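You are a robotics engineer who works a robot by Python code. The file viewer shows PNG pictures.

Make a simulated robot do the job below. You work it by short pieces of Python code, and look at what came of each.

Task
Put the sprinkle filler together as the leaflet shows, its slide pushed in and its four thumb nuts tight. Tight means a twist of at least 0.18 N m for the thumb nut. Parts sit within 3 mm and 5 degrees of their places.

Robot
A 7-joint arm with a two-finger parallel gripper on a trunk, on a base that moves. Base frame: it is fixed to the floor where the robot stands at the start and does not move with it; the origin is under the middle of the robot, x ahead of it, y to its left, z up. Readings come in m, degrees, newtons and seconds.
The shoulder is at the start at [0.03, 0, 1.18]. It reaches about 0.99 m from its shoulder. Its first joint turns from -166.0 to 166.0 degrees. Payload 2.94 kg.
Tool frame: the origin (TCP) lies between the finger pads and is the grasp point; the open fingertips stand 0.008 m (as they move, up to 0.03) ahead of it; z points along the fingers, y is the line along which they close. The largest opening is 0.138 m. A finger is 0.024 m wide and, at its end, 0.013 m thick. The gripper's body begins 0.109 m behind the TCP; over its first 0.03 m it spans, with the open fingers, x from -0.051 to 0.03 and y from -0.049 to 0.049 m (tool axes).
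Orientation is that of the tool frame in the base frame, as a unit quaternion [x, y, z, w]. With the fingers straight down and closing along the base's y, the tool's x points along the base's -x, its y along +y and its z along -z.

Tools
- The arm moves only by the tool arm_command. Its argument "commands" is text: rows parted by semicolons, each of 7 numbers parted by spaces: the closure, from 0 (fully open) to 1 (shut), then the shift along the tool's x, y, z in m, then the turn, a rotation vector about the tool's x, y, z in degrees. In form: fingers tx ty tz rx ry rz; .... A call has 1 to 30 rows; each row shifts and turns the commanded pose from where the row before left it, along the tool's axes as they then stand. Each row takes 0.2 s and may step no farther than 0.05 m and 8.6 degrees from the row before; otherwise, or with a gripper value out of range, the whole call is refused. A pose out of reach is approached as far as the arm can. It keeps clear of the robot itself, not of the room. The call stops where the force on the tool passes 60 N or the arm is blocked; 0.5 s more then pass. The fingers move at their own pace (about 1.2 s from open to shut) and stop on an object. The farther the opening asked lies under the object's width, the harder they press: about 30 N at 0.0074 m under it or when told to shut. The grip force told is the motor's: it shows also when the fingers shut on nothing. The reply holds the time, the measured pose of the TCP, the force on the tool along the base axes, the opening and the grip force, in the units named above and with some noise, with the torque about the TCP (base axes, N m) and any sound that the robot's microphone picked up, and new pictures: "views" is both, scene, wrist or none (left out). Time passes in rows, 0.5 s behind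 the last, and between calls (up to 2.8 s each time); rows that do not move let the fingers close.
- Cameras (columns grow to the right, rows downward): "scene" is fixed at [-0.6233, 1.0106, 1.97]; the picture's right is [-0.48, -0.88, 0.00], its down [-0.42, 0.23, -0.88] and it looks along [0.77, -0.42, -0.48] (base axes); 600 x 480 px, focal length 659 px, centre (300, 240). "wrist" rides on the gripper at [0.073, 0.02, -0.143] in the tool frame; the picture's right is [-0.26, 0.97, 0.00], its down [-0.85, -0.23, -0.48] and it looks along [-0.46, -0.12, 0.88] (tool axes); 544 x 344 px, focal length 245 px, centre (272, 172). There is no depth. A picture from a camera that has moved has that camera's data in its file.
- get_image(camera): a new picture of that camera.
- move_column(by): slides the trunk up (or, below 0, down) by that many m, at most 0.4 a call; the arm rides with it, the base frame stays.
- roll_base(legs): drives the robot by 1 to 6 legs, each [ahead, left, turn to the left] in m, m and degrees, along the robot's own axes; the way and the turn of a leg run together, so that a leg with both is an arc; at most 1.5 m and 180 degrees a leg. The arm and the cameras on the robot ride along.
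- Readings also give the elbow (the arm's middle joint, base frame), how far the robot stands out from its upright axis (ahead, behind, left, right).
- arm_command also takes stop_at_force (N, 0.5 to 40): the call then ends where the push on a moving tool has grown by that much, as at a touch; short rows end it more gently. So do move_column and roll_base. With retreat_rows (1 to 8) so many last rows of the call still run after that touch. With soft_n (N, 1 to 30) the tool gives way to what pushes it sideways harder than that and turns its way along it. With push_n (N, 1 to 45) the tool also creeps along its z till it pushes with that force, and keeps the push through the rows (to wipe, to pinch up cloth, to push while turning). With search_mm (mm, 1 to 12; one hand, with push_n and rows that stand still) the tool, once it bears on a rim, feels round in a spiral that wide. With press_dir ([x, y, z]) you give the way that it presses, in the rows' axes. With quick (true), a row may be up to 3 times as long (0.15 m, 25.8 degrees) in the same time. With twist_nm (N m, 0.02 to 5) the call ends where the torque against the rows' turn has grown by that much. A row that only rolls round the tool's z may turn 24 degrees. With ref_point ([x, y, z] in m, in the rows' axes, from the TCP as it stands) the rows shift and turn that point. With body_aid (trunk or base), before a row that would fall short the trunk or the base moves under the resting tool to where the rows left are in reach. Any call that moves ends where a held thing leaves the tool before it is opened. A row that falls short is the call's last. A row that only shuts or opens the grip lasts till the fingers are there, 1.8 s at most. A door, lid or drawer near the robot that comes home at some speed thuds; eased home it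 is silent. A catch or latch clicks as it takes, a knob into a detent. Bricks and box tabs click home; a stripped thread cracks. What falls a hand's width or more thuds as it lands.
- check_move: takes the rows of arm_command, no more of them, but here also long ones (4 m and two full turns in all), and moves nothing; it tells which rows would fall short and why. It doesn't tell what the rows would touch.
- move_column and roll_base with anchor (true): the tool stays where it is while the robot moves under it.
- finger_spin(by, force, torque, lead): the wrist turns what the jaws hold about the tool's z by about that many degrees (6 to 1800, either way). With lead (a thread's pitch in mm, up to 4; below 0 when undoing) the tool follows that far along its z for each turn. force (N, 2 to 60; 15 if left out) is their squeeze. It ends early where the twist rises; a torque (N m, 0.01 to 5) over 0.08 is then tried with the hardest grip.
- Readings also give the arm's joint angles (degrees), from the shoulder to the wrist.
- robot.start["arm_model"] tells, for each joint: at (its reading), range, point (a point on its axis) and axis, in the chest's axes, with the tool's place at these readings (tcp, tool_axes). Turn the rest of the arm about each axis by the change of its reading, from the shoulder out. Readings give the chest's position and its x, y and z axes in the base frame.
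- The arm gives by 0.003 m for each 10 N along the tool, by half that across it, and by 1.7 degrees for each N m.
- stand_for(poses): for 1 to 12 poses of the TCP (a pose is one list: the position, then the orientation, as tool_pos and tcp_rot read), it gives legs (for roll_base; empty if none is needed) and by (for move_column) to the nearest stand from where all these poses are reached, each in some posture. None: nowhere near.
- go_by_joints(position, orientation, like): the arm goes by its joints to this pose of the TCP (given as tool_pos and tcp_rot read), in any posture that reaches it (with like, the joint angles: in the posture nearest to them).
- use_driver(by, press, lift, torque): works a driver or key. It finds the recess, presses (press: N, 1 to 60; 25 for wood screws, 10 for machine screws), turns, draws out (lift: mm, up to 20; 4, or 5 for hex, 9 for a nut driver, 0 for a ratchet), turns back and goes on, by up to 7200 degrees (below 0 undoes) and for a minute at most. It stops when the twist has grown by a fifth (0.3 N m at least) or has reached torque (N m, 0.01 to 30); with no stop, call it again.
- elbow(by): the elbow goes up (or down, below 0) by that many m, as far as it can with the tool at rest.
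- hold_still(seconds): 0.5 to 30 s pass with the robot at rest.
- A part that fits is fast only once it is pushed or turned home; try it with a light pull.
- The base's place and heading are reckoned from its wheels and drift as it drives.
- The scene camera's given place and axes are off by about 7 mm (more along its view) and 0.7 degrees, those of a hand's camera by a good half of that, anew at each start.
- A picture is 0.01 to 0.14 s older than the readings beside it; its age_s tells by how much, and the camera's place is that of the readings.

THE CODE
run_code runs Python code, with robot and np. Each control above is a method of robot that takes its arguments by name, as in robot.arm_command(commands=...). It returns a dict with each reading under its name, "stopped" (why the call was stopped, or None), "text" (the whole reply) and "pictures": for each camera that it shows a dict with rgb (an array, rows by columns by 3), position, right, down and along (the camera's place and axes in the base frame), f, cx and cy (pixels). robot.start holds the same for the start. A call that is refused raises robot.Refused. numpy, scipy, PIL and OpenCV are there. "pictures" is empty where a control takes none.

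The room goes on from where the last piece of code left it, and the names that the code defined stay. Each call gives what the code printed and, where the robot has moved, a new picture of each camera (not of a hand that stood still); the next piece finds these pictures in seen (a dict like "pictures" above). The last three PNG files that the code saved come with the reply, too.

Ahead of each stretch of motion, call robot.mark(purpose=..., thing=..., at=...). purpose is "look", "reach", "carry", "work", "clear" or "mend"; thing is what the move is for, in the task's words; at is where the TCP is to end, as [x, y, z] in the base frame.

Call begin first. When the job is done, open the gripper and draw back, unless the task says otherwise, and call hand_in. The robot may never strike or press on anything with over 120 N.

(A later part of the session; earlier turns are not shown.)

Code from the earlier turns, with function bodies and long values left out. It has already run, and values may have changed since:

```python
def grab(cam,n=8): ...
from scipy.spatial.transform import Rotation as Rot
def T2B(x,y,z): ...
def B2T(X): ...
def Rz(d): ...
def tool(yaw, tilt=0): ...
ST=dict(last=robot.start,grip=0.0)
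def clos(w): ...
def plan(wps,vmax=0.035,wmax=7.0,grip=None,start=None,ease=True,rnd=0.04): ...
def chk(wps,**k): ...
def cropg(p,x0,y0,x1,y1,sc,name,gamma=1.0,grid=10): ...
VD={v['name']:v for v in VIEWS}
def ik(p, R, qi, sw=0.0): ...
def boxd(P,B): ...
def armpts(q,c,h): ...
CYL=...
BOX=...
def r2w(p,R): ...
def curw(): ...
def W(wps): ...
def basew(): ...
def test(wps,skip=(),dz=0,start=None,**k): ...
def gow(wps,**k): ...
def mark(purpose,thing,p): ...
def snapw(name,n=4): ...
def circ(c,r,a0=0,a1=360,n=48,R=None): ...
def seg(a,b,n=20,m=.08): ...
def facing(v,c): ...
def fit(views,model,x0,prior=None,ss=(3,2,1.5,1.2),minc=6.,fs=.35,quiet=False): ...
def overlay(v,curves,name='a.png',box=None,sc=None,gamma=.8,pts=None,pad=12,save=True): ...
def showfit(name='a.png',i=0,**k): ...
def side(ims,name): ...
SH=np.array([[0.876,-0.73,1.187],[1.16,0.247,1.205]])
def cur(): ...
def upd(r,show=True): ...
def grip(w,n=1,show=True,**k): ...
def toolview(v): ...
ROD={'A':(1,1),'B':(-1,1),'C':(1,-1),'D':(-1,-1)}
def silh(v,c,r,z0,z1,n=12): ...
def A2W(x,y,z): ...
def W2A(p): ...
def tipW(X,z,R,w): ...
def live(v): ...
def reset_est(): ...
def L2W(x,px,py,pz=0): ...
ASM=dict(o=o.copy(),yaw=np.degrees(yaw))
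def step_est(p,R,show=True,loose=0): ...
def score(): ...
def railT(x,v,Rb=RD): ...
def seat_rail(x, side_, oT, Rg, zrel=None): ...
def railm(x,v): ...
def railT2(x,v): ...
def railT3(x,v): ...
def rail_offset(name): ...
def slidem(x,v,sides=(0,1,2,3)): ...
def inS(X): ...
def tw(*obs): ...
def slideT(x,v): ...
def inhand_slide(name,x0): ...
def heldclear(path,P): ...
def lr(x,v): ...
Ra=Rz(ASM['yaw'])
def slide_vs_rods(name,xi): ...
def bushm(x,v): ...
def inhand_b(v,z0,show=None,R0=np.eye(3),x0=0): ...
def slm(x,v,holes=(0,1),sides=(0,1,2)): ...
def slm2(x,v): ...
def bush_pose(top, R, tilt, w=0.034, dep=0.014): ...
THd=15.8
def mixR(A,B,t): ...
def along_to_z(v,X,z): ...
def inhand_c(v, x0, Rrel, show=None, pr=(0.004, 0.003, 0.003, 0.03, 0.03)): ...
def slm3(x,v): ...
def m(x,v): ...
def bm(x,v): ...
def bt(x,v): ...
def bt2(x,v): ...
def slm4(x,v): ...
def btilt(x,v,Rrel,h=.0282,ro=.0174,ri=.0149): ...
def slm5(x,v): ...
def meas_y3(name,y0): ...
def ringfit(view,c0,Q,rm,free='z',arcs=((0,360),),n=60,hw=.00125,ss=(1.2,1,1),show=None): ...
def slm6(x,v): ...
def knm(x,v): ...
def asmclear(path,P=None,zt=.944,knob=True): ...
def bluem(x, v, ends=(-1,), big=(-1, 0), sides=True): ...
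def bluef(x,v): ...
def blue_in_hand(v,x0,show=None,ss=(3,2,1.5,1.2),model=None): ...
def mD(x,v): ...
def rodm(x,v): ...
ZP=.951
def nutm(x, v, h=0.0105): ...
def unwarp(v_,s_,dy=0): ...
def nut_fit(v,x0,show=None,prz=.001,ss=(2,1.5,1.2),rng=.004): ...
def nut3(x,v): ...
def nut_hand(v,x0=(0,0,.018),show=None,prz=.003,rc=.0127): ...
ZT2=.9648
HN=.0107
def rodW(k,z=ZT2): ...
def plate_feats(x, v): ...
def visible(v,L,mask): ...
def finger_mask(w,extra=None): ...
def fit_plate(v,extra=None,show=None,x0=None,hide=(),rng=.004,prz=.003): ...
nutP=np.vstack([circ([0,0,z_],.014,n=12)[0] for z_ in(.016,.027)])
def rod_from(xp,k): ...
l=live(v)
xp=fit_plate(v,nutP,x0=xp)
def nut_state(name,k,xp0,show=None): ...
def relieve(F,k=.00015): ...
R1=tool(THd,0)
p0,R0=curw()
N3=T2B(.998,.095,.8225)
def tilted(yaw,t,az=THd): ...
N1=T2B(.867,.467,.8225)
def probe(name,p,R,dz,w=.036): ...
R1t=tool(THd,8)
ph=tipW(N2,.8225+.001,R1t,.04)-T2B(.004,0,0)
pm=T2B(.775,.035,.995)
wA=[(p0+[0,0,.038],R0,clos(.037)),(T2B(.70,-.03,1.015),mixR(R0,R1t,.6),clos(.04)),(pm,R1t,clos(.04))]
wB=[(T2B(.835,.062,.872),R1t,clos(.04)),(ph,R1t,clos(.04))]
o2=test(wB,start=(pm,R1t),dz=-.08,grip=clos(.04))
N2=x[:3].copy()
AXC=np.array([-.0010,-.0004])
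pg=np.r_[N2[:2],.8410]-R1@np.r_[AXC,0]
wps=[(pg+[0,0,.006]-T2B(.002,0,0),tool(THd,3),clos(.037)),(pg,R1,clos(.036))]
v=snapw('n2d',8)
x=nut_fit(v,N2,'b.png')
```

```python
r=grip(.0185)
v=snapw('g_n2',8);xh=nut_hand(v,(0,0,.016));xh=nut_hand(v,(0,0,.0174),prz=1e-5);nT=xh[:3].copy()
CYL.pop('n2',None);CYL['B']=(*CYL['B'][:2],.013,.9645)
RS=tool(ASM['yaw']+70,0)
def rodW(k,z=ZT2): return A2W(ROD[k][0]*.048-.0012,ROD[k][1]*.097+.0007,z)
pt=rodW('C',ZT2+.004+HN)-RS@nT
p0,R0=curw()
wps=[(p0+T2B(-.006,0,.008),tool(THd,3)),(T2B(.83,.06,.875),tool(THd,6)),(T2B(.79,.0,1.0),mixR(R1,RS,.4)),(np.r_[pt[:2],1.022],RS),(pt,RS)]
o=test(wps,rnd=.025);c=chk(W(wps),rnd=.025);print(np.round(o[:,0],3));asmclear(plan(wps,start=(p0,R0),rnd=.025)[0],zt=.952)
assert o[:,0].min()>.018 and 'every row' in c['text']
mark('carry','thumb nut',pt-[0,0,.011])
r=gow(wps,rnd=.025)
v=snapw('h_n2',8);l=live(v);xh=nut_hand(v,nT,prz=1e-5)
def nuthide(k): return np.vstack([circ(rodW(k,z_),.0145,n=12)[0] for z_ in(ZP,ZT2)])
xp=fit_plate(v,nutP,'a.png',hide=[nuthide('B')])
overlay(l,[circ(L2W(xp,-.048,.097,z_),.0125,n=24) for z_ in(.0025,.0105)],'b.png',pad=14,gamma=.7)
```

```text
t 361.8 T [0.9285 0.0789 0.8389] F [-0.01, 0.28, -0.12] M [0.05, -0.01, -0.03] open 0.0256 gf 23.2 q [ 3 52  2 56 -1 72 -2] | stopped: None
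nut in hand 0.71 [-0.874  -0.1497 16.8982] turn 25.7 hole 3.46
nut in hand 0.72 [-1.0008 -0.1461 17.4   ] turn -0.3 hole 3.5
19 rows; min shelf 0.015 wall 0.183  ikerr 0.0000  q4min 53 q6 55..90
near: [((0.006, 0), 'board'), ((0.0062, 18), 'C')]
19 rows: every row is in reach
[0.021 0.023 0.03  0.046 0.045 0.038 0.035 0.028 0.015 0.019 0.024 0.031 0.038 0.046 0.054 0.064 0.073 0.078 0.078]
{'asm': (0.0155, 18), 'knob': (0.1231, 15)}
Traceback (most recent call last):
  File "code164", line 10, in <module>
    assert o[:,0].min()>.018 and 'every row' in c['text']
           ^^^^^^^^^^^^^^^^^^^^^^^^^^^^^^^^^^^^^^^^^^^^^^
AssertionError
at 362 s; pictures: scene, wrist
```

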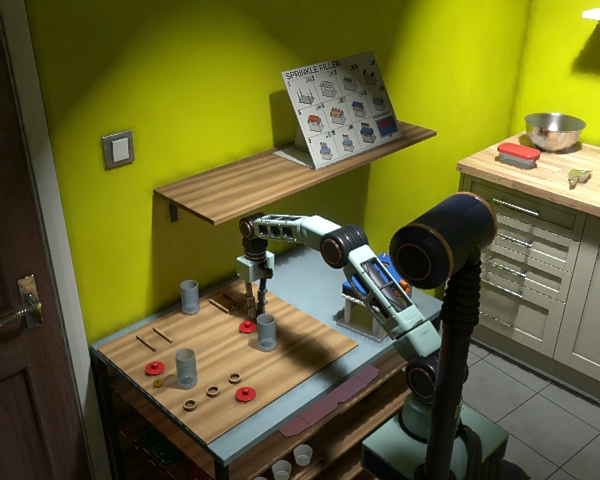

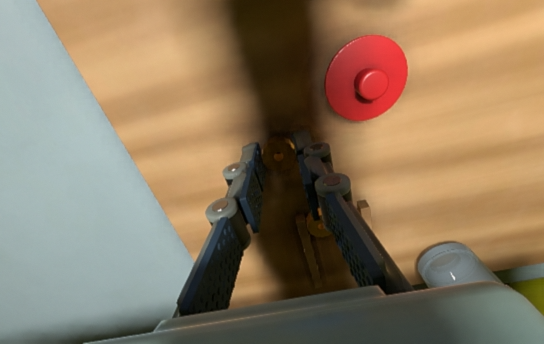

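```python
wps=[(p0+T2B(-.006,0,.008),tool(THd,3)),(T2B(.81,.055,.878),tool(THd,6)),(T2B(.765,.0,1.005),mixR(R1,RS,.35)),(np.r_[pt[:2],1.022],RS),(pt,RS)]
o=test(wps,rnd=.025);c=chk(W(wps),rnd=.025);print(np.round(o[:,0],3));asmclear(plan(wps,start=(p0,R0),rnd=.025)[0],zt=.952)
assert o[:,0].min()>.02 and 'every row' in c['text']
mark('carry','thumb nut',pt-[0,0,.011])
r=gow(wps,rnd=.025)
v=snapw('h_n2',8);l=live(v);xh=nut_hand(v,nT,prz=1e-5)
def nuthide(k): return np.vstack([circ(rodW(k,z_),.0145,n=12)[0] for z_ in(ZP,ZT2)])
xp=fit_plate(v,nutP,'a.png',hide=[nuthide('B')])
overlay(l,[circ(L2W(xp,-.048,.097,z_),.0125,n=24) for z_ in(.0025,.0105)],'b.png',pad=14,gamma=.7)
```

```text
19 rows; min shelf 0.021 wall 0.183  ikerr 0.0000  q4min 53 q6 55..90
near: [((0.006, 0), 'board'), ((0.0062, 18), 'C')]
19 rows: every row is in reach
[0.021 0.023 0.03  0.05  0.065 0.06  0.057 0.046 0.038 0.04  0.043 0.046 0.05  0.055 0.061 0.067 0.074 0.078 0.078]
{'asm': (0.0155, 18), 'knob': (0.1177, 14)}
t 365.9 T [ 0.7434 -0.2803  0.9936] F [-0.4, 1.0, 1.5] M [0.0, -0.03, -0.01] open 0.0256 gf 23.6 q [  44   38    7   56   -4   86 -116] | stopped: None
    innov T mm [ 0.2 -0.5 -2.7] deg [ 0.24 -0.01  0.16]
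nut in hand 0.86 [-0.7677 -0.116  17.3999] turn 25.7 hole 3.5
plate 0.95 [-0.0021  0.0024  0.9537] yaw -0.1
at 366 s; pictures: scene, wrist, a.png, b.png
```

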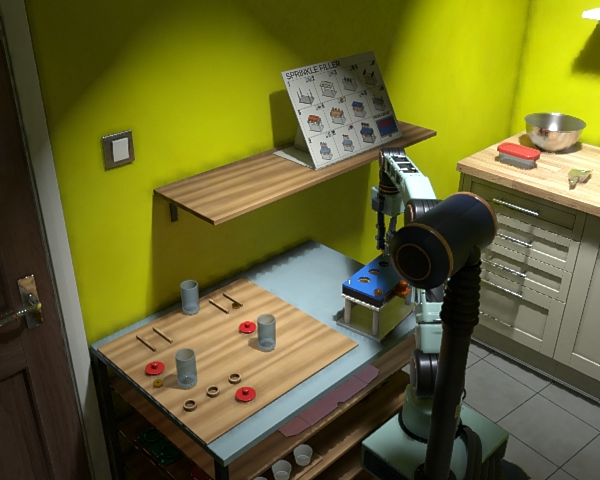

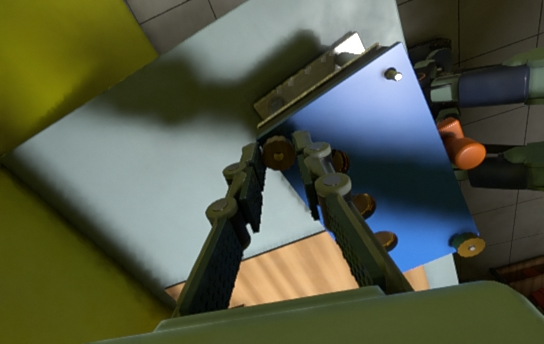

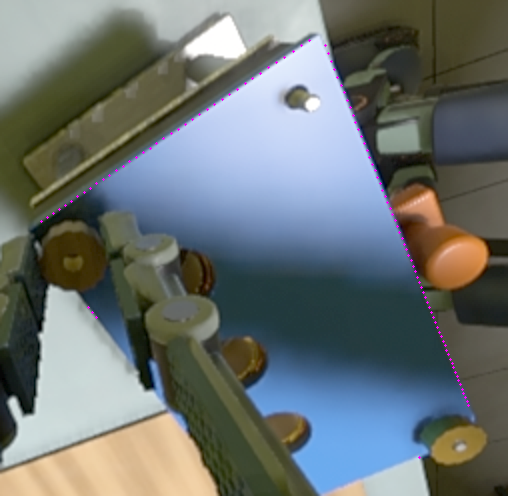

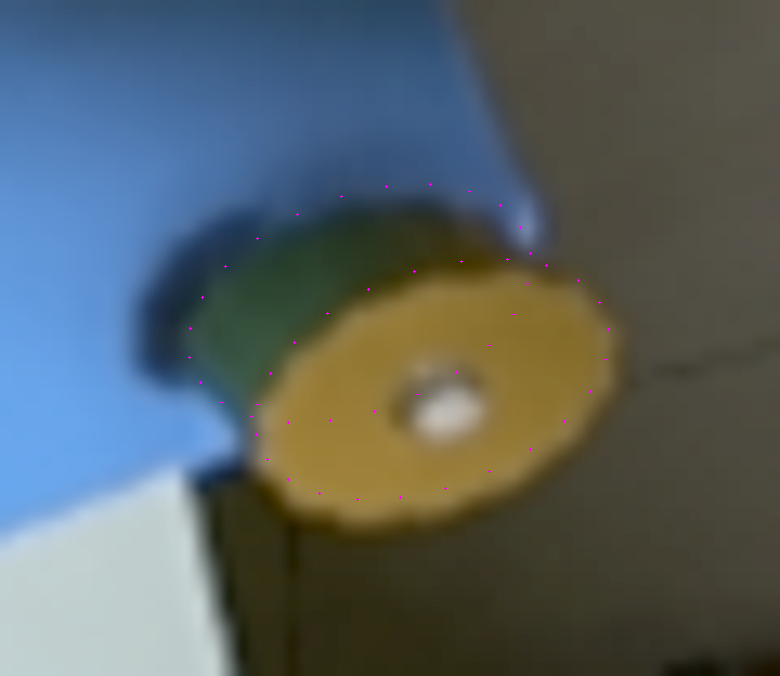

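```python
def rodfit(x,v,k='D'):
    c=L2W(xp,ROD[k][0]*.048+x[0],ROD[k][1]*.097+x[1],x[2]);return [circ(c,.0022,n=14)]+silh(v,c,.003,c[2]-x[2]+.001,c[2]-.003,8)+[circ(L2W(xp,ROD[k][0]*.048+x[3],ROD[k][1]*.097+x[4],0),.004,facing(v,c)-90,facing(v,c)+90,n=10)]
zD=fit([l],rodfit,[.0003,.0007,.0136,0,0],prior=[.001,.001,.002,.0005,.0005],ss=(2,1.5,1.2,1));print('rod D',zD*1e3,score())
i1=overlay(l,rodfit(zD,l),save=False,sc=14,pad=8)
def nB(x,v):
    c=L2W(xp,-.048+x[0],.097+x[1],x[2]);f=facing(v,c);return [circ(c,.0125,n=30),circ(c-[0,0,x[3]],.0125,f-50,f+50,12),circ(c+[0,0,x[4]],.0022,n=10)]
zB=fit([l],nB,[zD[0],zD[1],.0115,.008,.002],prior=[.0005,.0003,.003,.002,.002],ss=(2,1.5,1.2,1));print('nut B',zB*1e3,score())
side([i1,overlay(l,nB(zB,l),save=False,sc=14,pad=8)],'a.png')
p,R=curw();rod=rod_from(xp,'C');nb=p+R@(xh[:3]+[0,0,HN]);print('nut bottom - rod',(W2A(nb)-W2A(rod))*1e3)
```

```text
fit n=38/40 med 0.17 px rod D [ 0.3196  0.7865 12.378   0.4278 -0.1106] 0.9
fit n=52/52 med 0.14 px nut B [ 0.5796  0.6848 11.4819  8.7733  1.4692] 1.0
nut bottom - rod [ 0.6616 -2.6354  0.8384]
at 366 s; pictures: a.png
```

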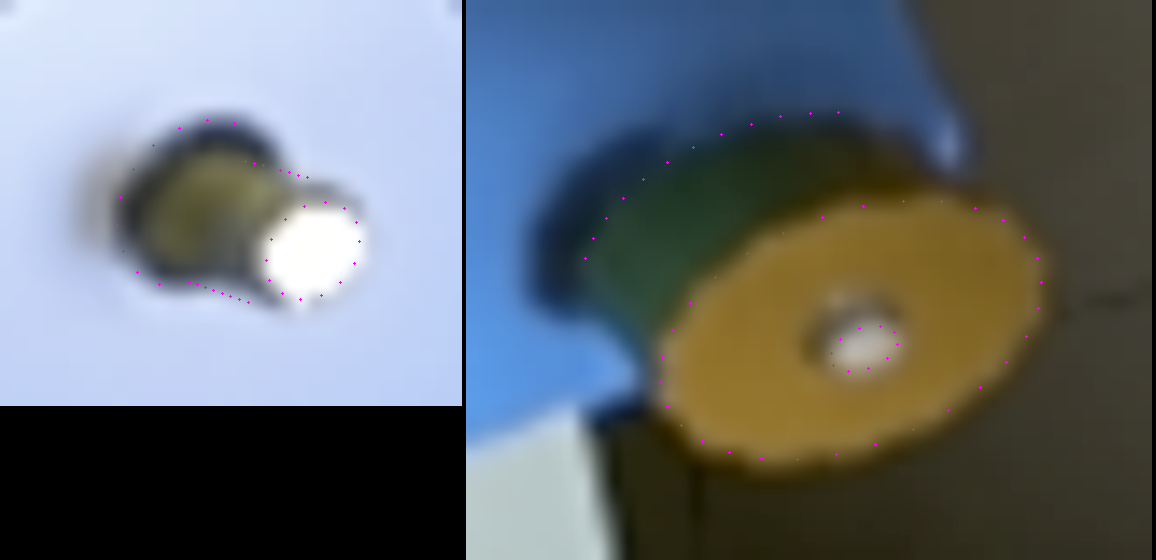

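```python
HR=.013;HN=.011;ROFF=np.array([.0002,.0007])
def rod_from(xp,k): return L2W(xp,ROD[k][0]*.048+ROFF[0],ROD[k][1]*.097+ROFF[1],HR)
nT=xh[:3].copy()
rod=rod_from(xp,'C');nb=p+R@(nT+[0,0,HN]);d=rod-nb;print(Ra.T@d*1e3)
pa=p+np.r_[d[:2],.0004];pe=pa+[0,0,d[2]-.0095]
r=gow([(pa,R),(pe,R)],vmax=.0014,stop_at_force=2.5,rnd=.0002)
def nut_on_rod(name,k,xp0,hide=(),show=None):
    v=snapw(name,8);xh=nut_hand(v,nT,prz=1e-5,show=show);xp=fit_plate(v,nutP,x0=xp0,hide=[nuthide(j) for j in hide])
    p,R=curw();rod=rod_from(xp,k);nb=p+R@(xh[:3]+[0,0,HN]);print('nut bottom - rod',(W2A(nb)-W2A(rod))*1e3);return xh,xp,rod-nb
xh,xp,d=nut_on_rod('i_n2','C',xp,'B','b.png')
```

```text
[-0.7617  2.6353 -1.1384]
t 368.1 T [ 0.7397 -0.2779  0.9906] F [0.5, -0.7, -0.5] M [-0.03, -0.01, 0.01] open 0.0256 gf 23.4 q [  44   37    7   58   -4   85 -116] | stopped: stopped in row 9: the force on the tool changed by as much as was asked; the commanded pose now lies on the row's line, as far along as the tool got
    innov T mm [-0.9 -1.3  0. ] deg [ 0.2  -0.03  0.02]
nut in hand 0.81 [-0.7689 -0.0834 17.3999] turn 2.5 hole 3.46
plate 0.92 [-0.0023  0.002   0.9527] yaw -0.02
nut bottom - rod [-0.169   0.1304 -2.632 ]
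at 368 s; pictures: scene, wrist, b.png
```

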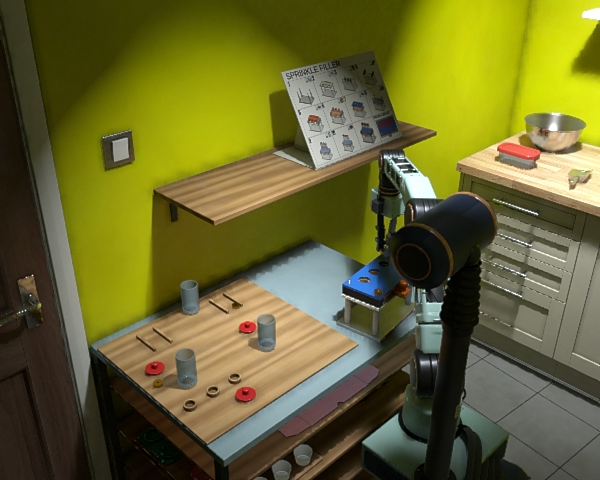

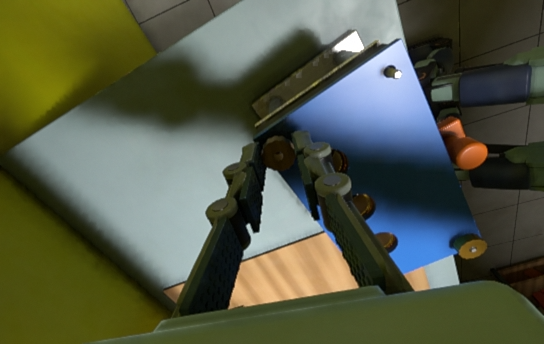

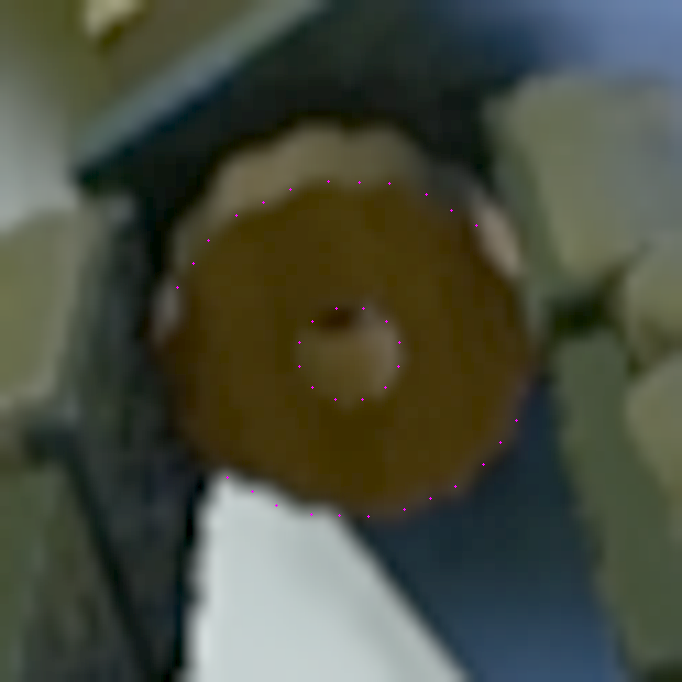

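```python
p,R=curw();mark('work','thumb nut',p-[0,0,.008])
def start_thread(dW=(0,0,0),turn=(10,20,24,24,24,18)):
    p,R=curw();dT=R.T@np.array(dW);g=ST['grip']
    rows=['%.4f %.5f %.5f 0 0 0 0'%(g,dT[0],dT[1])]+['%.4f 0 0 0 0 0 %d'%(g,a) for a in (0,*turn,0,0,0)]
    r=upd(robot.arm_command(commands=';'.join(rows),push_n=3,twist_nm=.15));reset_est();return r
r=start_thread()
xh,xp2,d=nut_on_rod('t_n2','C',xp,'B','b.png')
```

```text
t 370.6 T [ 0.7429 -0.2781  0.9843] F [4.28, -2.67, 2.53] M [-0.11, -0.16, 0.01] open 0.0256 gf 23.7 q [ 32  37 -15  59   9  84  -4] | stopped: None
nut in hand 0.93 [-0.6684 -0.2674 17.3999] turn 8.5 hole 1.76
plate 0.92 [-0.0008 -0.0006  0.9521] yaw 0.14
nut bottom - rod [-0.1889 -0.2032 -8.1817]
at 371 s; pictures: scene, wrist, b.png
```

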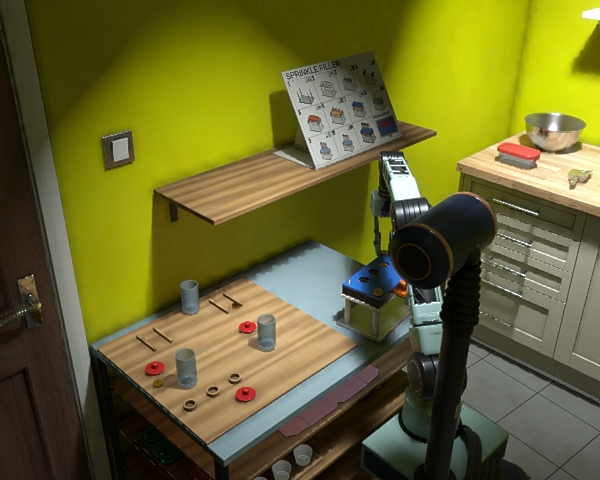

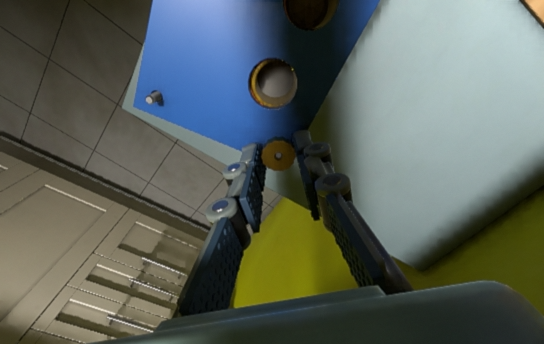

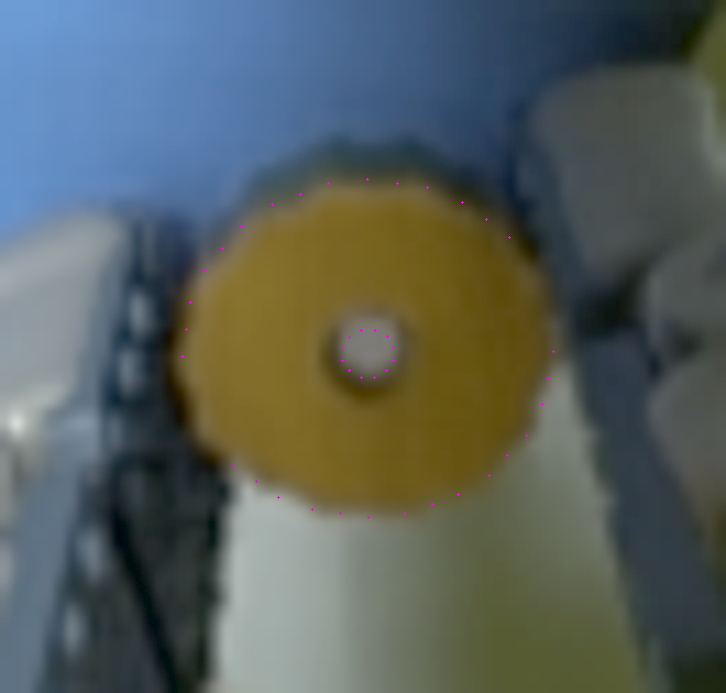

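```python
r=relieve(r['mean force'],.0002)
r=upd(robot.finger_spin(by=1800,force=15,torque=.26,lead=1.0));reset_est();ST['grip']=clos(r['opening'])
xh,xp2,d=nut_on_rod('t_n2b','C',xp2,'B','b.png')
s=grab('scene',6);cropg(s,330,230,430,330,9,'c.png')
```

```text
t 371.3 T [ 0.743  -0.2781  0.9843] F [2.72, -1.57, 4.15] M [-0.06, -0.13, 0.04] open 0.0256 gf 23.5 q [ 32  37 -15  59   9  84  -4] | stopped: None
t 437.5 T [ 0.7406 -0.2779  0.9803] F [-0.02, 0.06, -0.09] M [0.0, 0.0, 0.0] open 0.0384 gf 0.0 q [ 19  41 -41  61  26  85 158] | stopped: None
    fingers rolled: 1250.0 | strokes: 8
nut in hand 0.88 [-1.5479 -0.358  17.3999] turn 18.2 hole 3.31
plate 0.93 [-0.0036  0.0003  0.9519] yaw 0.38
nut bottom - rod [ -0.2354   0.1287 -12.8408]
at 438 s; pictures: scene, wrist, b.png, c.png
```

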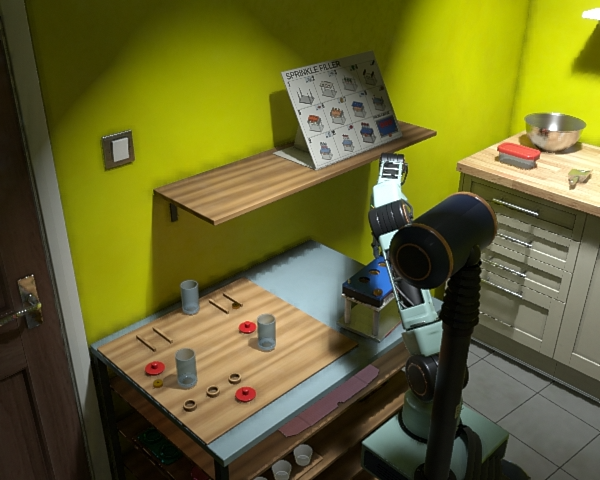

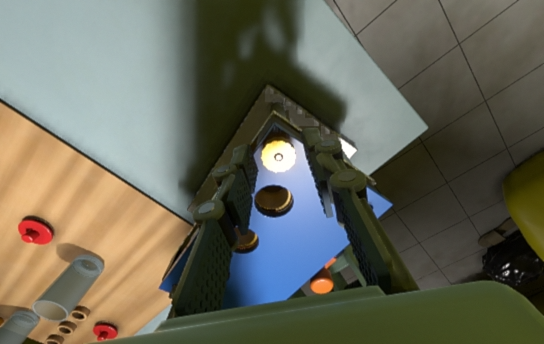

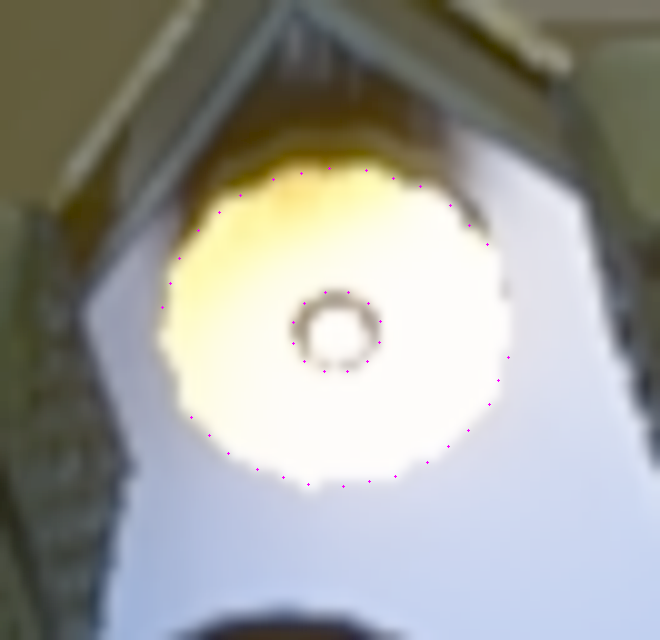

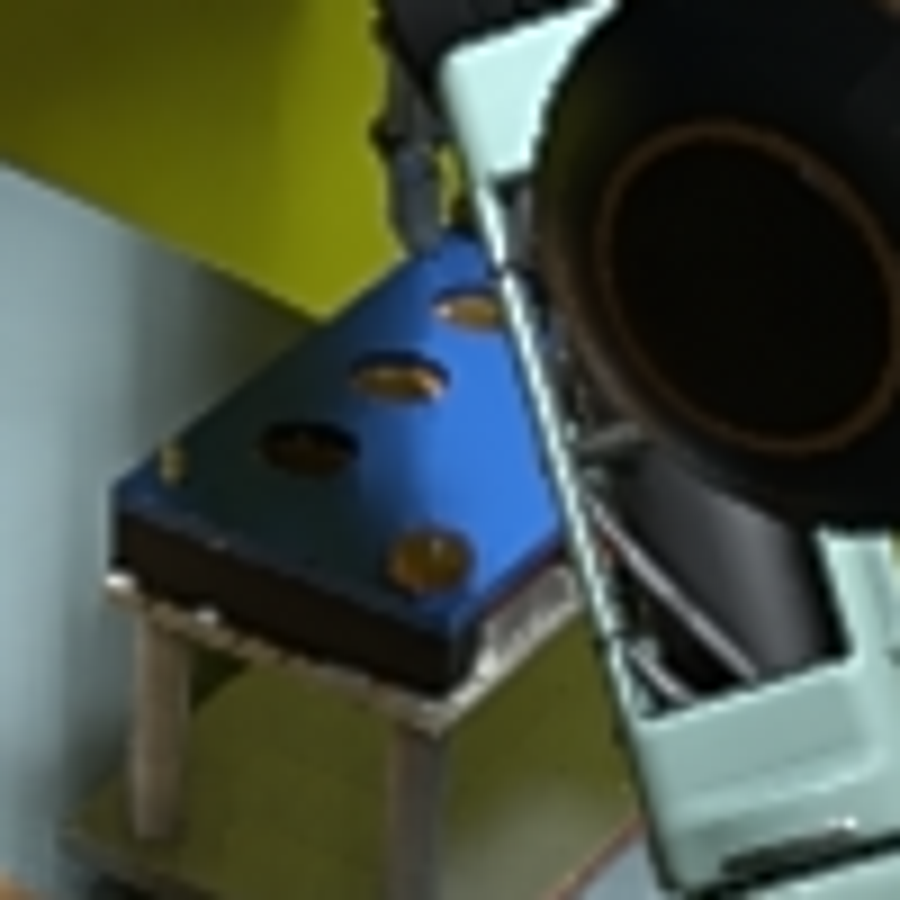

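```python
r=upd(robot.finger_spin(by=720,force=15,torque=.26,lead=1.0));reset_est();ST['grip']=clos(r['opening'])
xh,xp2,d=nut_on_rod('t_n2c','C',xp2,'B','b.png')
```

```text
t 459.9 T [ 0.7421 -0.2783  0.9798] F [0.45, -0.53, 0.57] M [0.03, -0.02, -0.01] open 0.0389 gf 0.0 q [ 23  40 -33  60  21  85 118] | stopped: the twist at the wrist rose to the torque asked for
    fingers rolled: 148.0 | strokes: 3
nut in hand 0.81 [-1.7655 -0.0946 17.3999] turn 10.4 hole 2.96
plate 0.81 [-0.0031 -0.0017  0.9519] yaw -0.03
nut bottom - rod [ -0.7725   1.2443 -13.9115]
at 460 s; pictures: scene, wrist, b.png
```

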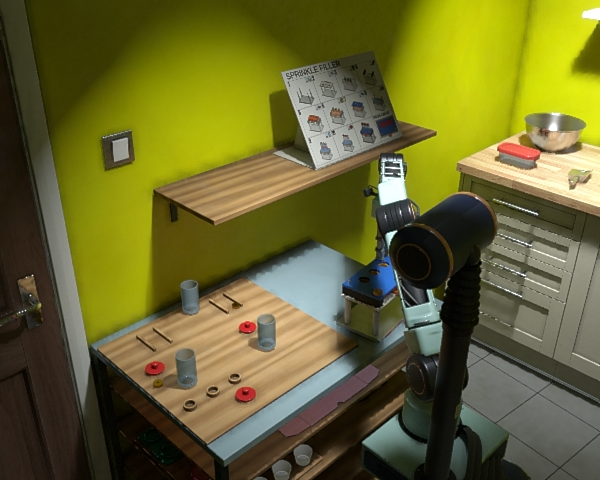

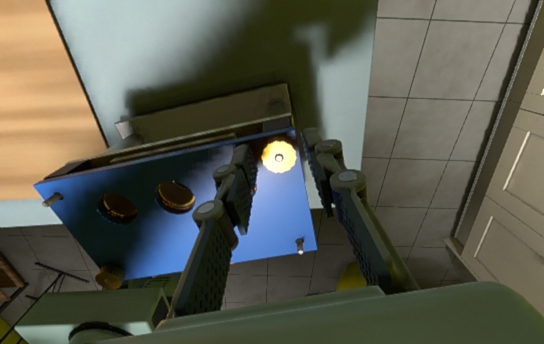

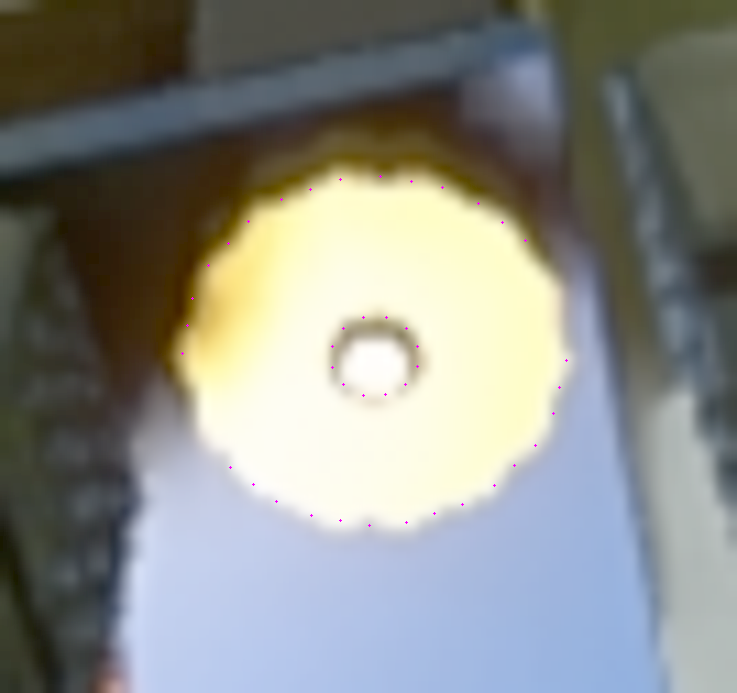

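```python
CYL['C']=(*CYL['C'][:2],.013,.9645)
R4=tilted(THd-82,4.5)
N3=T2B(.9985,.094,.8228)
ph=np.r_[N3[:2],.8275]-R4[:,2]*.0265
p0,R0=curw()
wps=[(p0+[0,0,.035],R0,clos(.039)),(T2B(.755,-.03,1.01),mixR(R0,R4,.75),clos(.038)),(T2B(.80,.05,.885),R4,clos(.038)),(T2B(.88,.072,.858),R4,clos(.038)),(ph,R4,clos(.038))]
o=test(wps,rnd=.025);c=chk(W(wps),rnd=.025);print(np.round(o[:,0],3),B2T(ph));asmclear(plan(wps,start=(p0,R0),rnd=.025)[0][2:],zt=.965)
```

```text
23 rows; min shelf 0.012 wall 0.101  ikerr 0.0000  q4min 20 q6 57..88
near: [((0.0042, 21), 'n3'), ((0.0049, 21), 'sR'), ((0.0062, 0), 'C'), ((0.0103, 22), 'board'), ((0.018, 8), 'A'), ((0.0193, 22), 'sL')]
23 rows: every row is in reach
[0.098 0.098 0.093 0.088 0.083 0.079 0.076 0.074 0.072 0.071 0.071 0.068 0.069 0.069 0.067 0.065 0.047 0.032 0.024 0.015 0.012 0.02  0.03 ] [0.9964 0.094  0.8539]
{'asm': (0.0151, 7), 'knob': (0.1128, 1)}
at 460 s; pictures: scene, wrist
```

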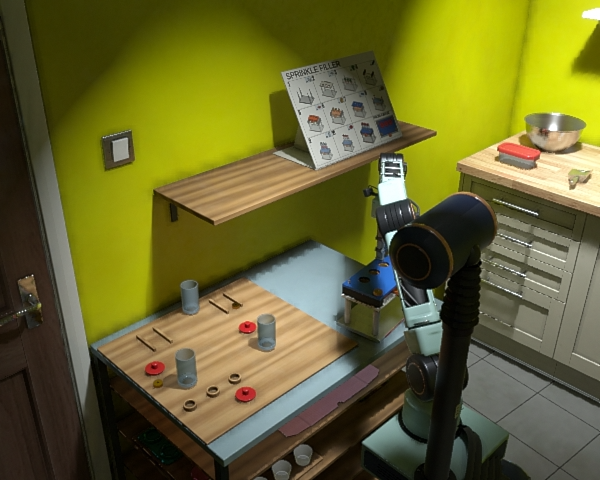

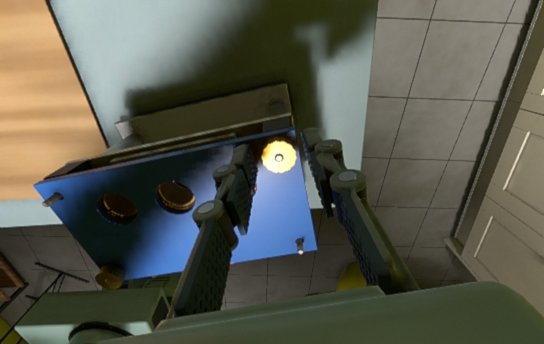

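```python
R4t=tilted(THd-82,12)
ph=np.r_[N3[:2],.8255]-R4t[:,2]*.0265
wps=[(p0+[0,0,.04],R0,clos(.039)),(T2B(.765,-.03,1.015),mixR(R0,R4t,.75),clos(.038)),(T2B(.81,.05,.885),R4t,clos(.038)),(T2B(.89,.075,.856),R4t,clos(.038)),(ph,R4t,clos(.038))]
o=test(wps,rnd=.025);c=chk(W(wps),rnd=.025);print(np.round(o[:,0],3),B2T(ph));asmclear(plan(wps,start=(p0,R0),rnd=.025)[0][2:],zt=.965)
pg=np.r_[N3[:2],.8118+.0035]-R4[:,2]*.0265
o=test([(pg,R4,clos(.036))],start=(ph,R4t),vmax=.003,wmax=1.5,skip=('n3',),grip=clos(.038));print(np.round(o[:,0],3),B2T(pg))
chk(W(wps+[(pg,R4,clos(.036))]),rnd=.002)
```

```text
23 rows; min shelf 0.019 wall 0.119  ikerr 0.0000  q4min 50 q6 46..89
near: [((0.004, 22), 'board'), ((0.0048, 21), 'n3'), ((0.0057, 21), 'sR'), ((0.0062, 0), 'C'), ((0.0199, 22), 'sL')]
23 rows: every row is in reach
[0.098 0.098 0.095 0.09  0.086 0.083 0.08  0.079 0.077 0.077 0.077 0.078 0.075 0.082 0.085 0.088 0.08  0.059 0.045 0.034 0.024 0.021 0.019] [0.993  0.094  0.8514]
{'asm': (0.0182, 6), 'knob': (0.1167, 1)}
7 rows; min shelf 0.019 wall 0.101  ikerr 0.0000  q4min 24 q6 65..83
near: [((-0.0019, 6), 'board'), ((0.0033, 5), 'sR'), ((0.0187, 3), 'sL')]
[0.019 0.02  0.023 0.026 0.029 0.034 0.037] [0.9964 0.094  0.8417]
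24 rows: every row is in reach
at 460 s; pictures: scene, wrist
```

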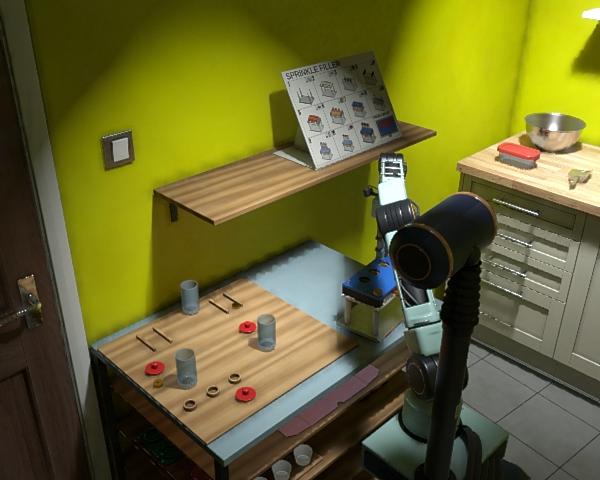

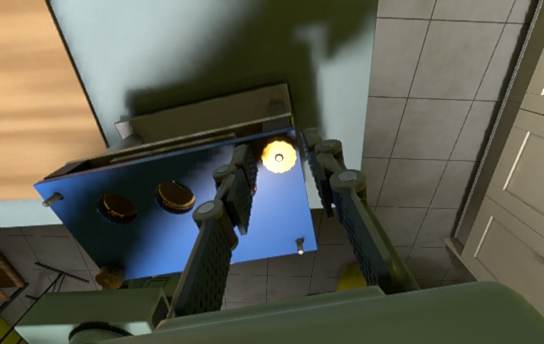

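```python
mark('reach','thumb nut',pg)
r=gow(wps,rnd=.025,vmax=.03)
v=snapw('n3h',8);l=live(v);x=nut_fit(v,N3,'b.png',rng=.006)
x0_,x1_,y0_,y1_,zt_=BOX['sR']
overlay(l,[seg(T2B(x0_,y_,zt_),T2B(x1_,y_,zt_),30,m=0) for y_ in(y0_,y1_)]+[seg(T2B(x0_,y0_,zt_),T2B(x0_,y1_,zt_),5,m=0)]+nutm(x,l),'a.png',pad=20,gamma=.5)
```

```text
t 465.3 T [0.9975 0.0996 0.8512] F [0.8, -0.1, -0.5] M [0.02, 0.02, 0.02] open 0.0389 gf 0.0 q [ -4  55 -11  50  10  64  77] | stopped: None
    innov T mm [0.3 0.3 0.7] deg [-0.24  0.04 -0.39]
nut 0.60 [0.9971 0.093  0.823 ] in tool [-0.7445 -2.1326 28.7952] [13.0662  3.0575]
at 465 s; pictures: scene, wrist, b.png, a.png
```

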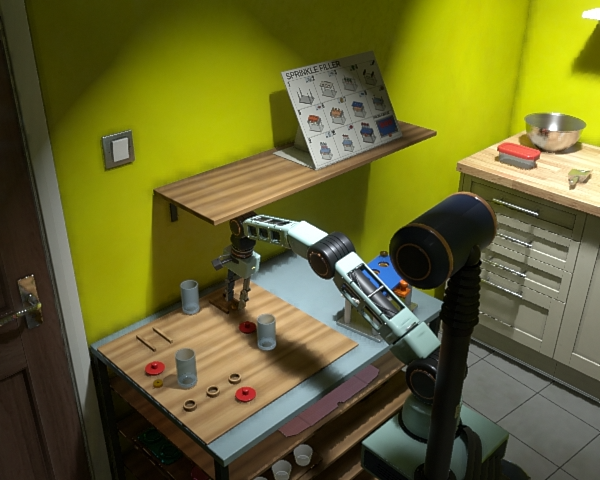

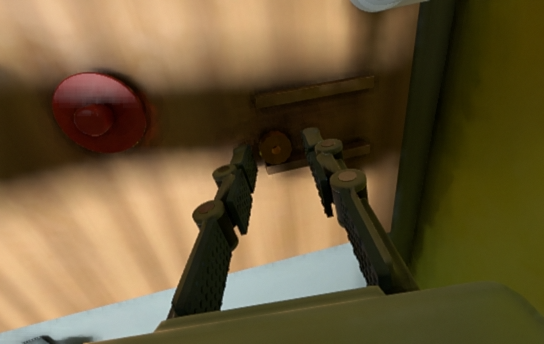

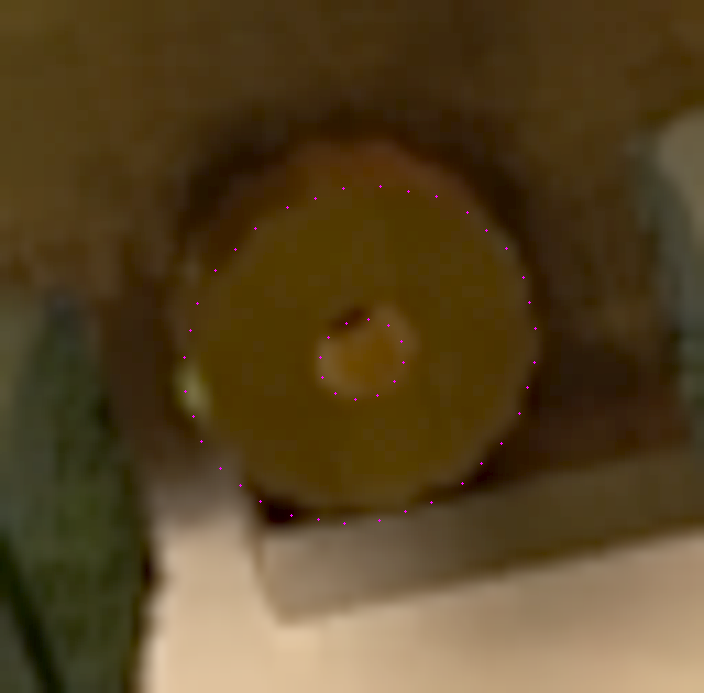

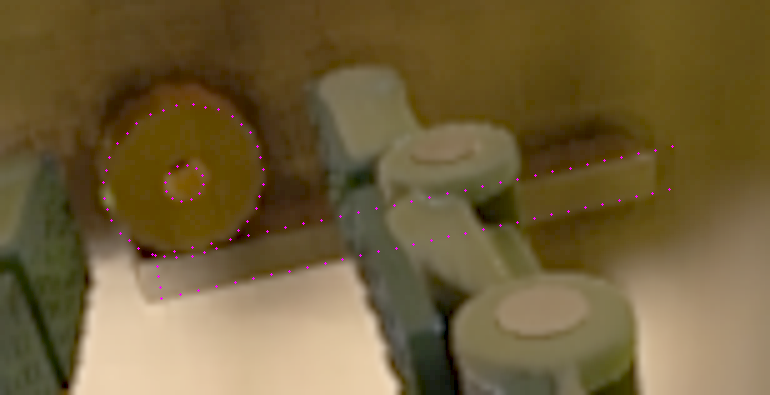

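```python
N3=T2B(.9974,.0936,.8228);BOX['sR']=(.9875,1.0775,.0728,.0808,.822)
R4=tilted(THd-85,4.3)
mid=np.r_[N3[:2],.8185]
pg=mid-R4@np.array([-.0007,0,.0228]);print(B2T(pg))
p,R=curw()
wps=[(pg+[0,0,.006]+T2B(-.0012,0,0),mixR(R,R4,.65),clos(.036)),(pg,R4,clos(.035))]
o=test(wps,vmax=.003,wmax=1.8,skip=('n3',),rnd=.002)
r=gow(wps,vmax=.003,wmax=1.8,stop_at_force=4,rnd=.002)
v=snapw('n3d',10);l=live(v)
def nut_fit2(v,x0,show=None):
    l=live(v)
    def m(x,v):
        c=np.r_[x[:2],x0[2]];f=facing(v,c);return [circ(c,.0126,n=30),circ(c,.0034,n=24),circ(c-[0,0,.0087],.0126,f-50,f+50,12)]
    x=fit([l],m,x0[:2],prior=[.003,.003],ss=(2.5,2,1.5,1.2),minc=2);c=np.r_[x,x0[2]];p,R=r2w(v['tp'],v['tR']);print('%.2f'%score(),B2T(c),'in tool',R.T@(c-p)*1e3)
    if show: showfit(show,pad=22,gamma=.5)
    return c
N3=nut_fit2(v,N3,'b.png')
```

```text
[0.9956 0.0943 0.8412]
7 rows; min shelf 0.019 wall 0.103  ikerr 0.0000  q4min 24 q6 65..84
near: [((-0.0022, 6), 'board'), ((0.0031, 6), 'sR'), ((0.0194, 2), 'sL')]
t 467.4 T [1.0002 0.0983 0.8414] F [-0.2, -0.5, 0.0] M [-0.03, 0.0, -0.01] open 0.0358 gf 0.2 q [ -2  68 -11  24  11  83  82] | stopped: None
    innov T mm [ 1.  -0.7  0.2] deg [-0.07 -0.1  -0.05]
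fit n=59/66 med 0.16 px 0.76 [0.9977 0.0942 0.8228] in tool [-0.0742  0.5989 18.5353]
at 467 s; pictures: scene, wrist, b.png
```

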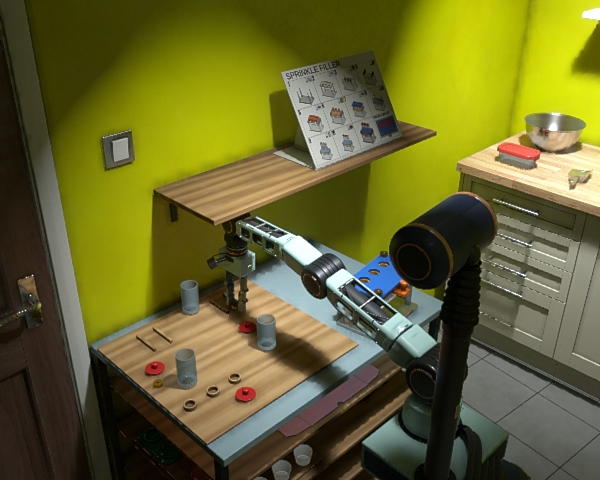

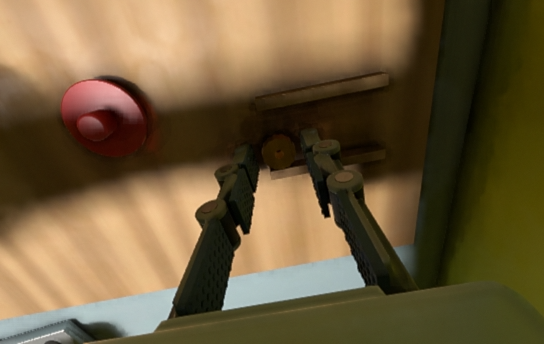

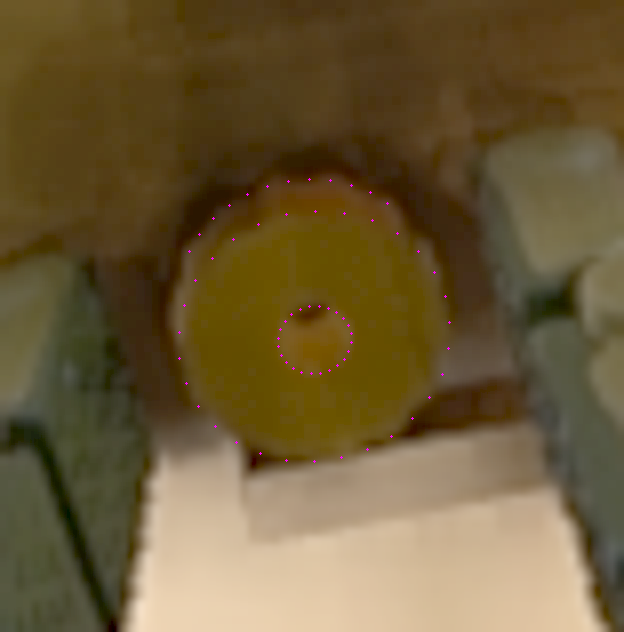

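```python
p,R=curw()
r=gow([(p+R@[.0009,.0006,0],R4,clos(.035))],vmax=.003,ease=False,tail=1)
r=grip(.0175)
def nut_hand2(v,x0=(-.0007,0,.0174),show=None,t0=(0,0),prz=1e-5,prt=.05):
    tv=toolview(v)
    def m(x,v):
        Q=Rot.from_rotvec([x[3],x[4],0]).as_matrix();c=np.array(x[:3])
        return [circ(c,.0126,-62,62,20,R=Q),circ(c,.0126,118,242,20,R=Q),circ(c,.0034,n=20,R=Q),circ(c+Q[:,2]*.0087,.0126,-50,65,20,R=Q)]
    x=fit([tv],m,[*x0,*t0],prior=[.003,.002,prz,prt,prt],ss=(2.5,2,1.5,1.2),minc=2);print('%.2f'%score(),x[:3]*1e3,'tilt',np.degrees(x[3:]))
    if show: showfit(show,pad=16,gamma=.5)
    return x
v=snapw('g_n3',10);xh=nut_hand2(v,show='b.png')
print('upright in tool',np.degrees(Rot.align_vectors([R4.T@[0,0,-1.]],[[0,0,1.]])[0].as_rotvec()))
for nm in ('n3d','g_n2','h_n2','g_n4'): print(nm,end=' ');nut_hand2(VD[nm])
```

```text
t 467.9 T [1.0016 0.0995 0.8419] F [-0.1, -0.7, -0.6] M [-0.01, 0.0, 0.02] open 0.0358 gf 0.1 q [ -2  69 -11  22  11  84  82] | stopped: None
    innov T mm [ 1.8 -0.6  1. ] deg [-0.12 -0.19 -0.06]
t 469.1 T [1.002  0.101  0.8416] F [-0.04, 0.55, -0.12] M [-0.01, 0.01, -0.05] open 0.0258 gf 29.7 q [ -2  69 -11  23  11  84  82] | stopped: None
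fit n=74/80 med 0.19 px 0.65 [-1.6666  0.1883 17.4002] tilt [1.1386 0.8073]
upright in tool [4.2836 0.3748 0.    ]
n3d fit n=72/80 med 0.21 px 0.71 [ 0.3389  0.7039 17.4   ] tilt [ 5.5797 -0.2476]
g_n2 fit n=74/80 med 0.20 px 0.76 [-1.1681 -0.1527 17.4   ] tilt [0.1301 2.0179]
h_n2 fit n=75/80 med 0.21 px 0.81 [-0.8668 -0.1907 17.4001] tilt [-1.3353  1.984 ]
g_n4 fit n=77/80 med 0.22 px 0.79 [ 0.6364 -0.2891 17.4003] tilt [-0.6916  0.2154]
at 469 s; pictures: scene, wrist, b.png
```

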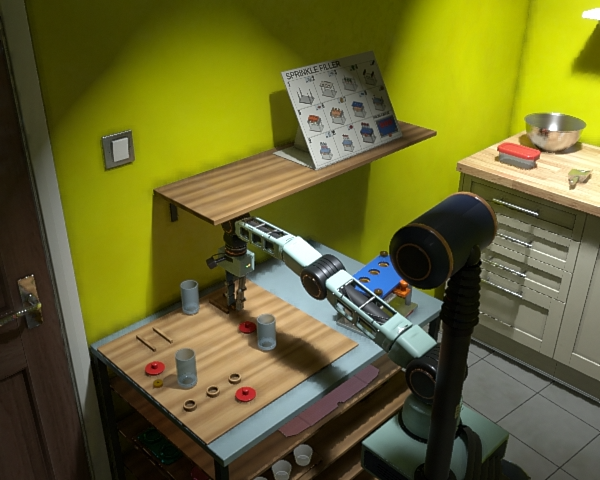

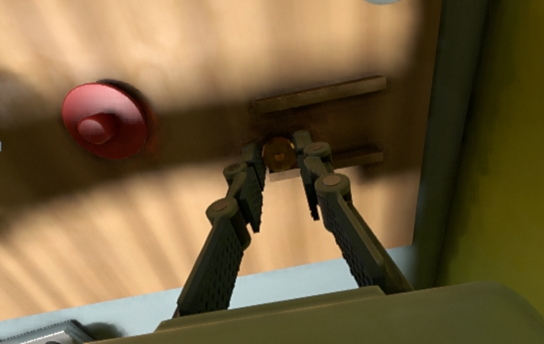

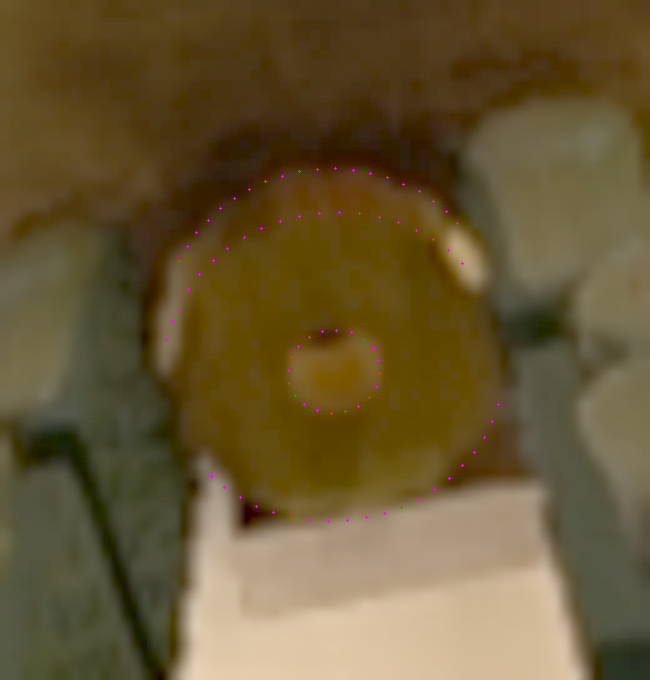

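```python
CYL.pop('n3',None);nT=xh[:3].copy()
RS=tool(-45,0)
pt=rodW('A',ZT2+.005+HN)-RS@nT
p0,R0=curw();R4t=tilted(THd-85,12)
wps=[(p0+T2B(-.006,.0015,.007),mixR(R4,R4t,.8)),(T2B(.89,.075,.857),R4t),(T2B(.80,.04,.885),R4t),(T2B(.755,-.02,1.015),mixR(R4t,RS,.6)),(np.r_[pt[:2],1.022],RS),(pt,RS)]
o=test(wps,rnd=.02,vmax=.03,wmax=5);c=chk(W(wps),rnd=.02,vmax=.03,wmax=5);print(np.round(o[:,0],3));asmclear(plan(wps,start=(p0,R0),rnd=.02,vmax=.03,wmax=5)[0],zt=.952)
assert o[:,0].min()>.017 and 'every row' in c['text']
mark('carry','thumb nut',pt-[0,0,.012])
r=gow(wps,rnd=.02,vmax=.03,wmax=5)
v=snapw('h_n3',8);l=live(v);xh=nut_hand2(v,nT,show='b.png');nT=xh[:3].copy()
xp=fit_plate(v,nutP,'a.png',hide=[nuthide('B'),nuthide('C')])
p,R=curw();rod=rod_from(xp,'A');nb=p+R@(nT+Rot.from_rotvec([xh[3],0,0]).as_matrix()@[0,0,HN]);d=rod-nb;print('rod - nut bottom',Ra.T@d*1e3)
```

```text
19 rows; min shelf 0.021 wall 0.109  ikerr 0.0000  q4min 34 q6 45..78
near: [((0.0, 0), 'board'), ((0.0021, 0), 'sR'), ((0.0074, 18), 'A'), ((0.0194, 1), 'sL')]
19 rows: every row is in reach
[0.029 0.021 0.021 0.027 0.037 0.047 0.06  0.077 0.095 0.093 0.088 0.076 0.067 0.066 0.073 0.083 0.093 0.097 0.098]
{'asm': (0.0168, 18), 'knob': (0.1262, 18)}
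t 473.3 T [ 0.7099 -0.0841  0.9982] F [-0.1, 0.3, -0.8] M [0.0, -0.02, -0.01] open 0.0253 gf 29.0 q [ 10  14 -16  92   4  74  33] | stopped: None
    innov T mm [-1.2  0.9 -0.3] deg [ 0.05 -0.2  -0.26]
fit n=79/80 med 0.24 px 0.74 [-1.4274  0.0641 17.4006] tilt [1.2368 5.1608]
plate 0.99 [-0.0002 -0.0008  0.9537] yaw 0.17
rod - nut bottom [ 1.5087 -0.9227 -3.0882]
at 473 s; pictures: scene, wrist, b.png, a.png
```

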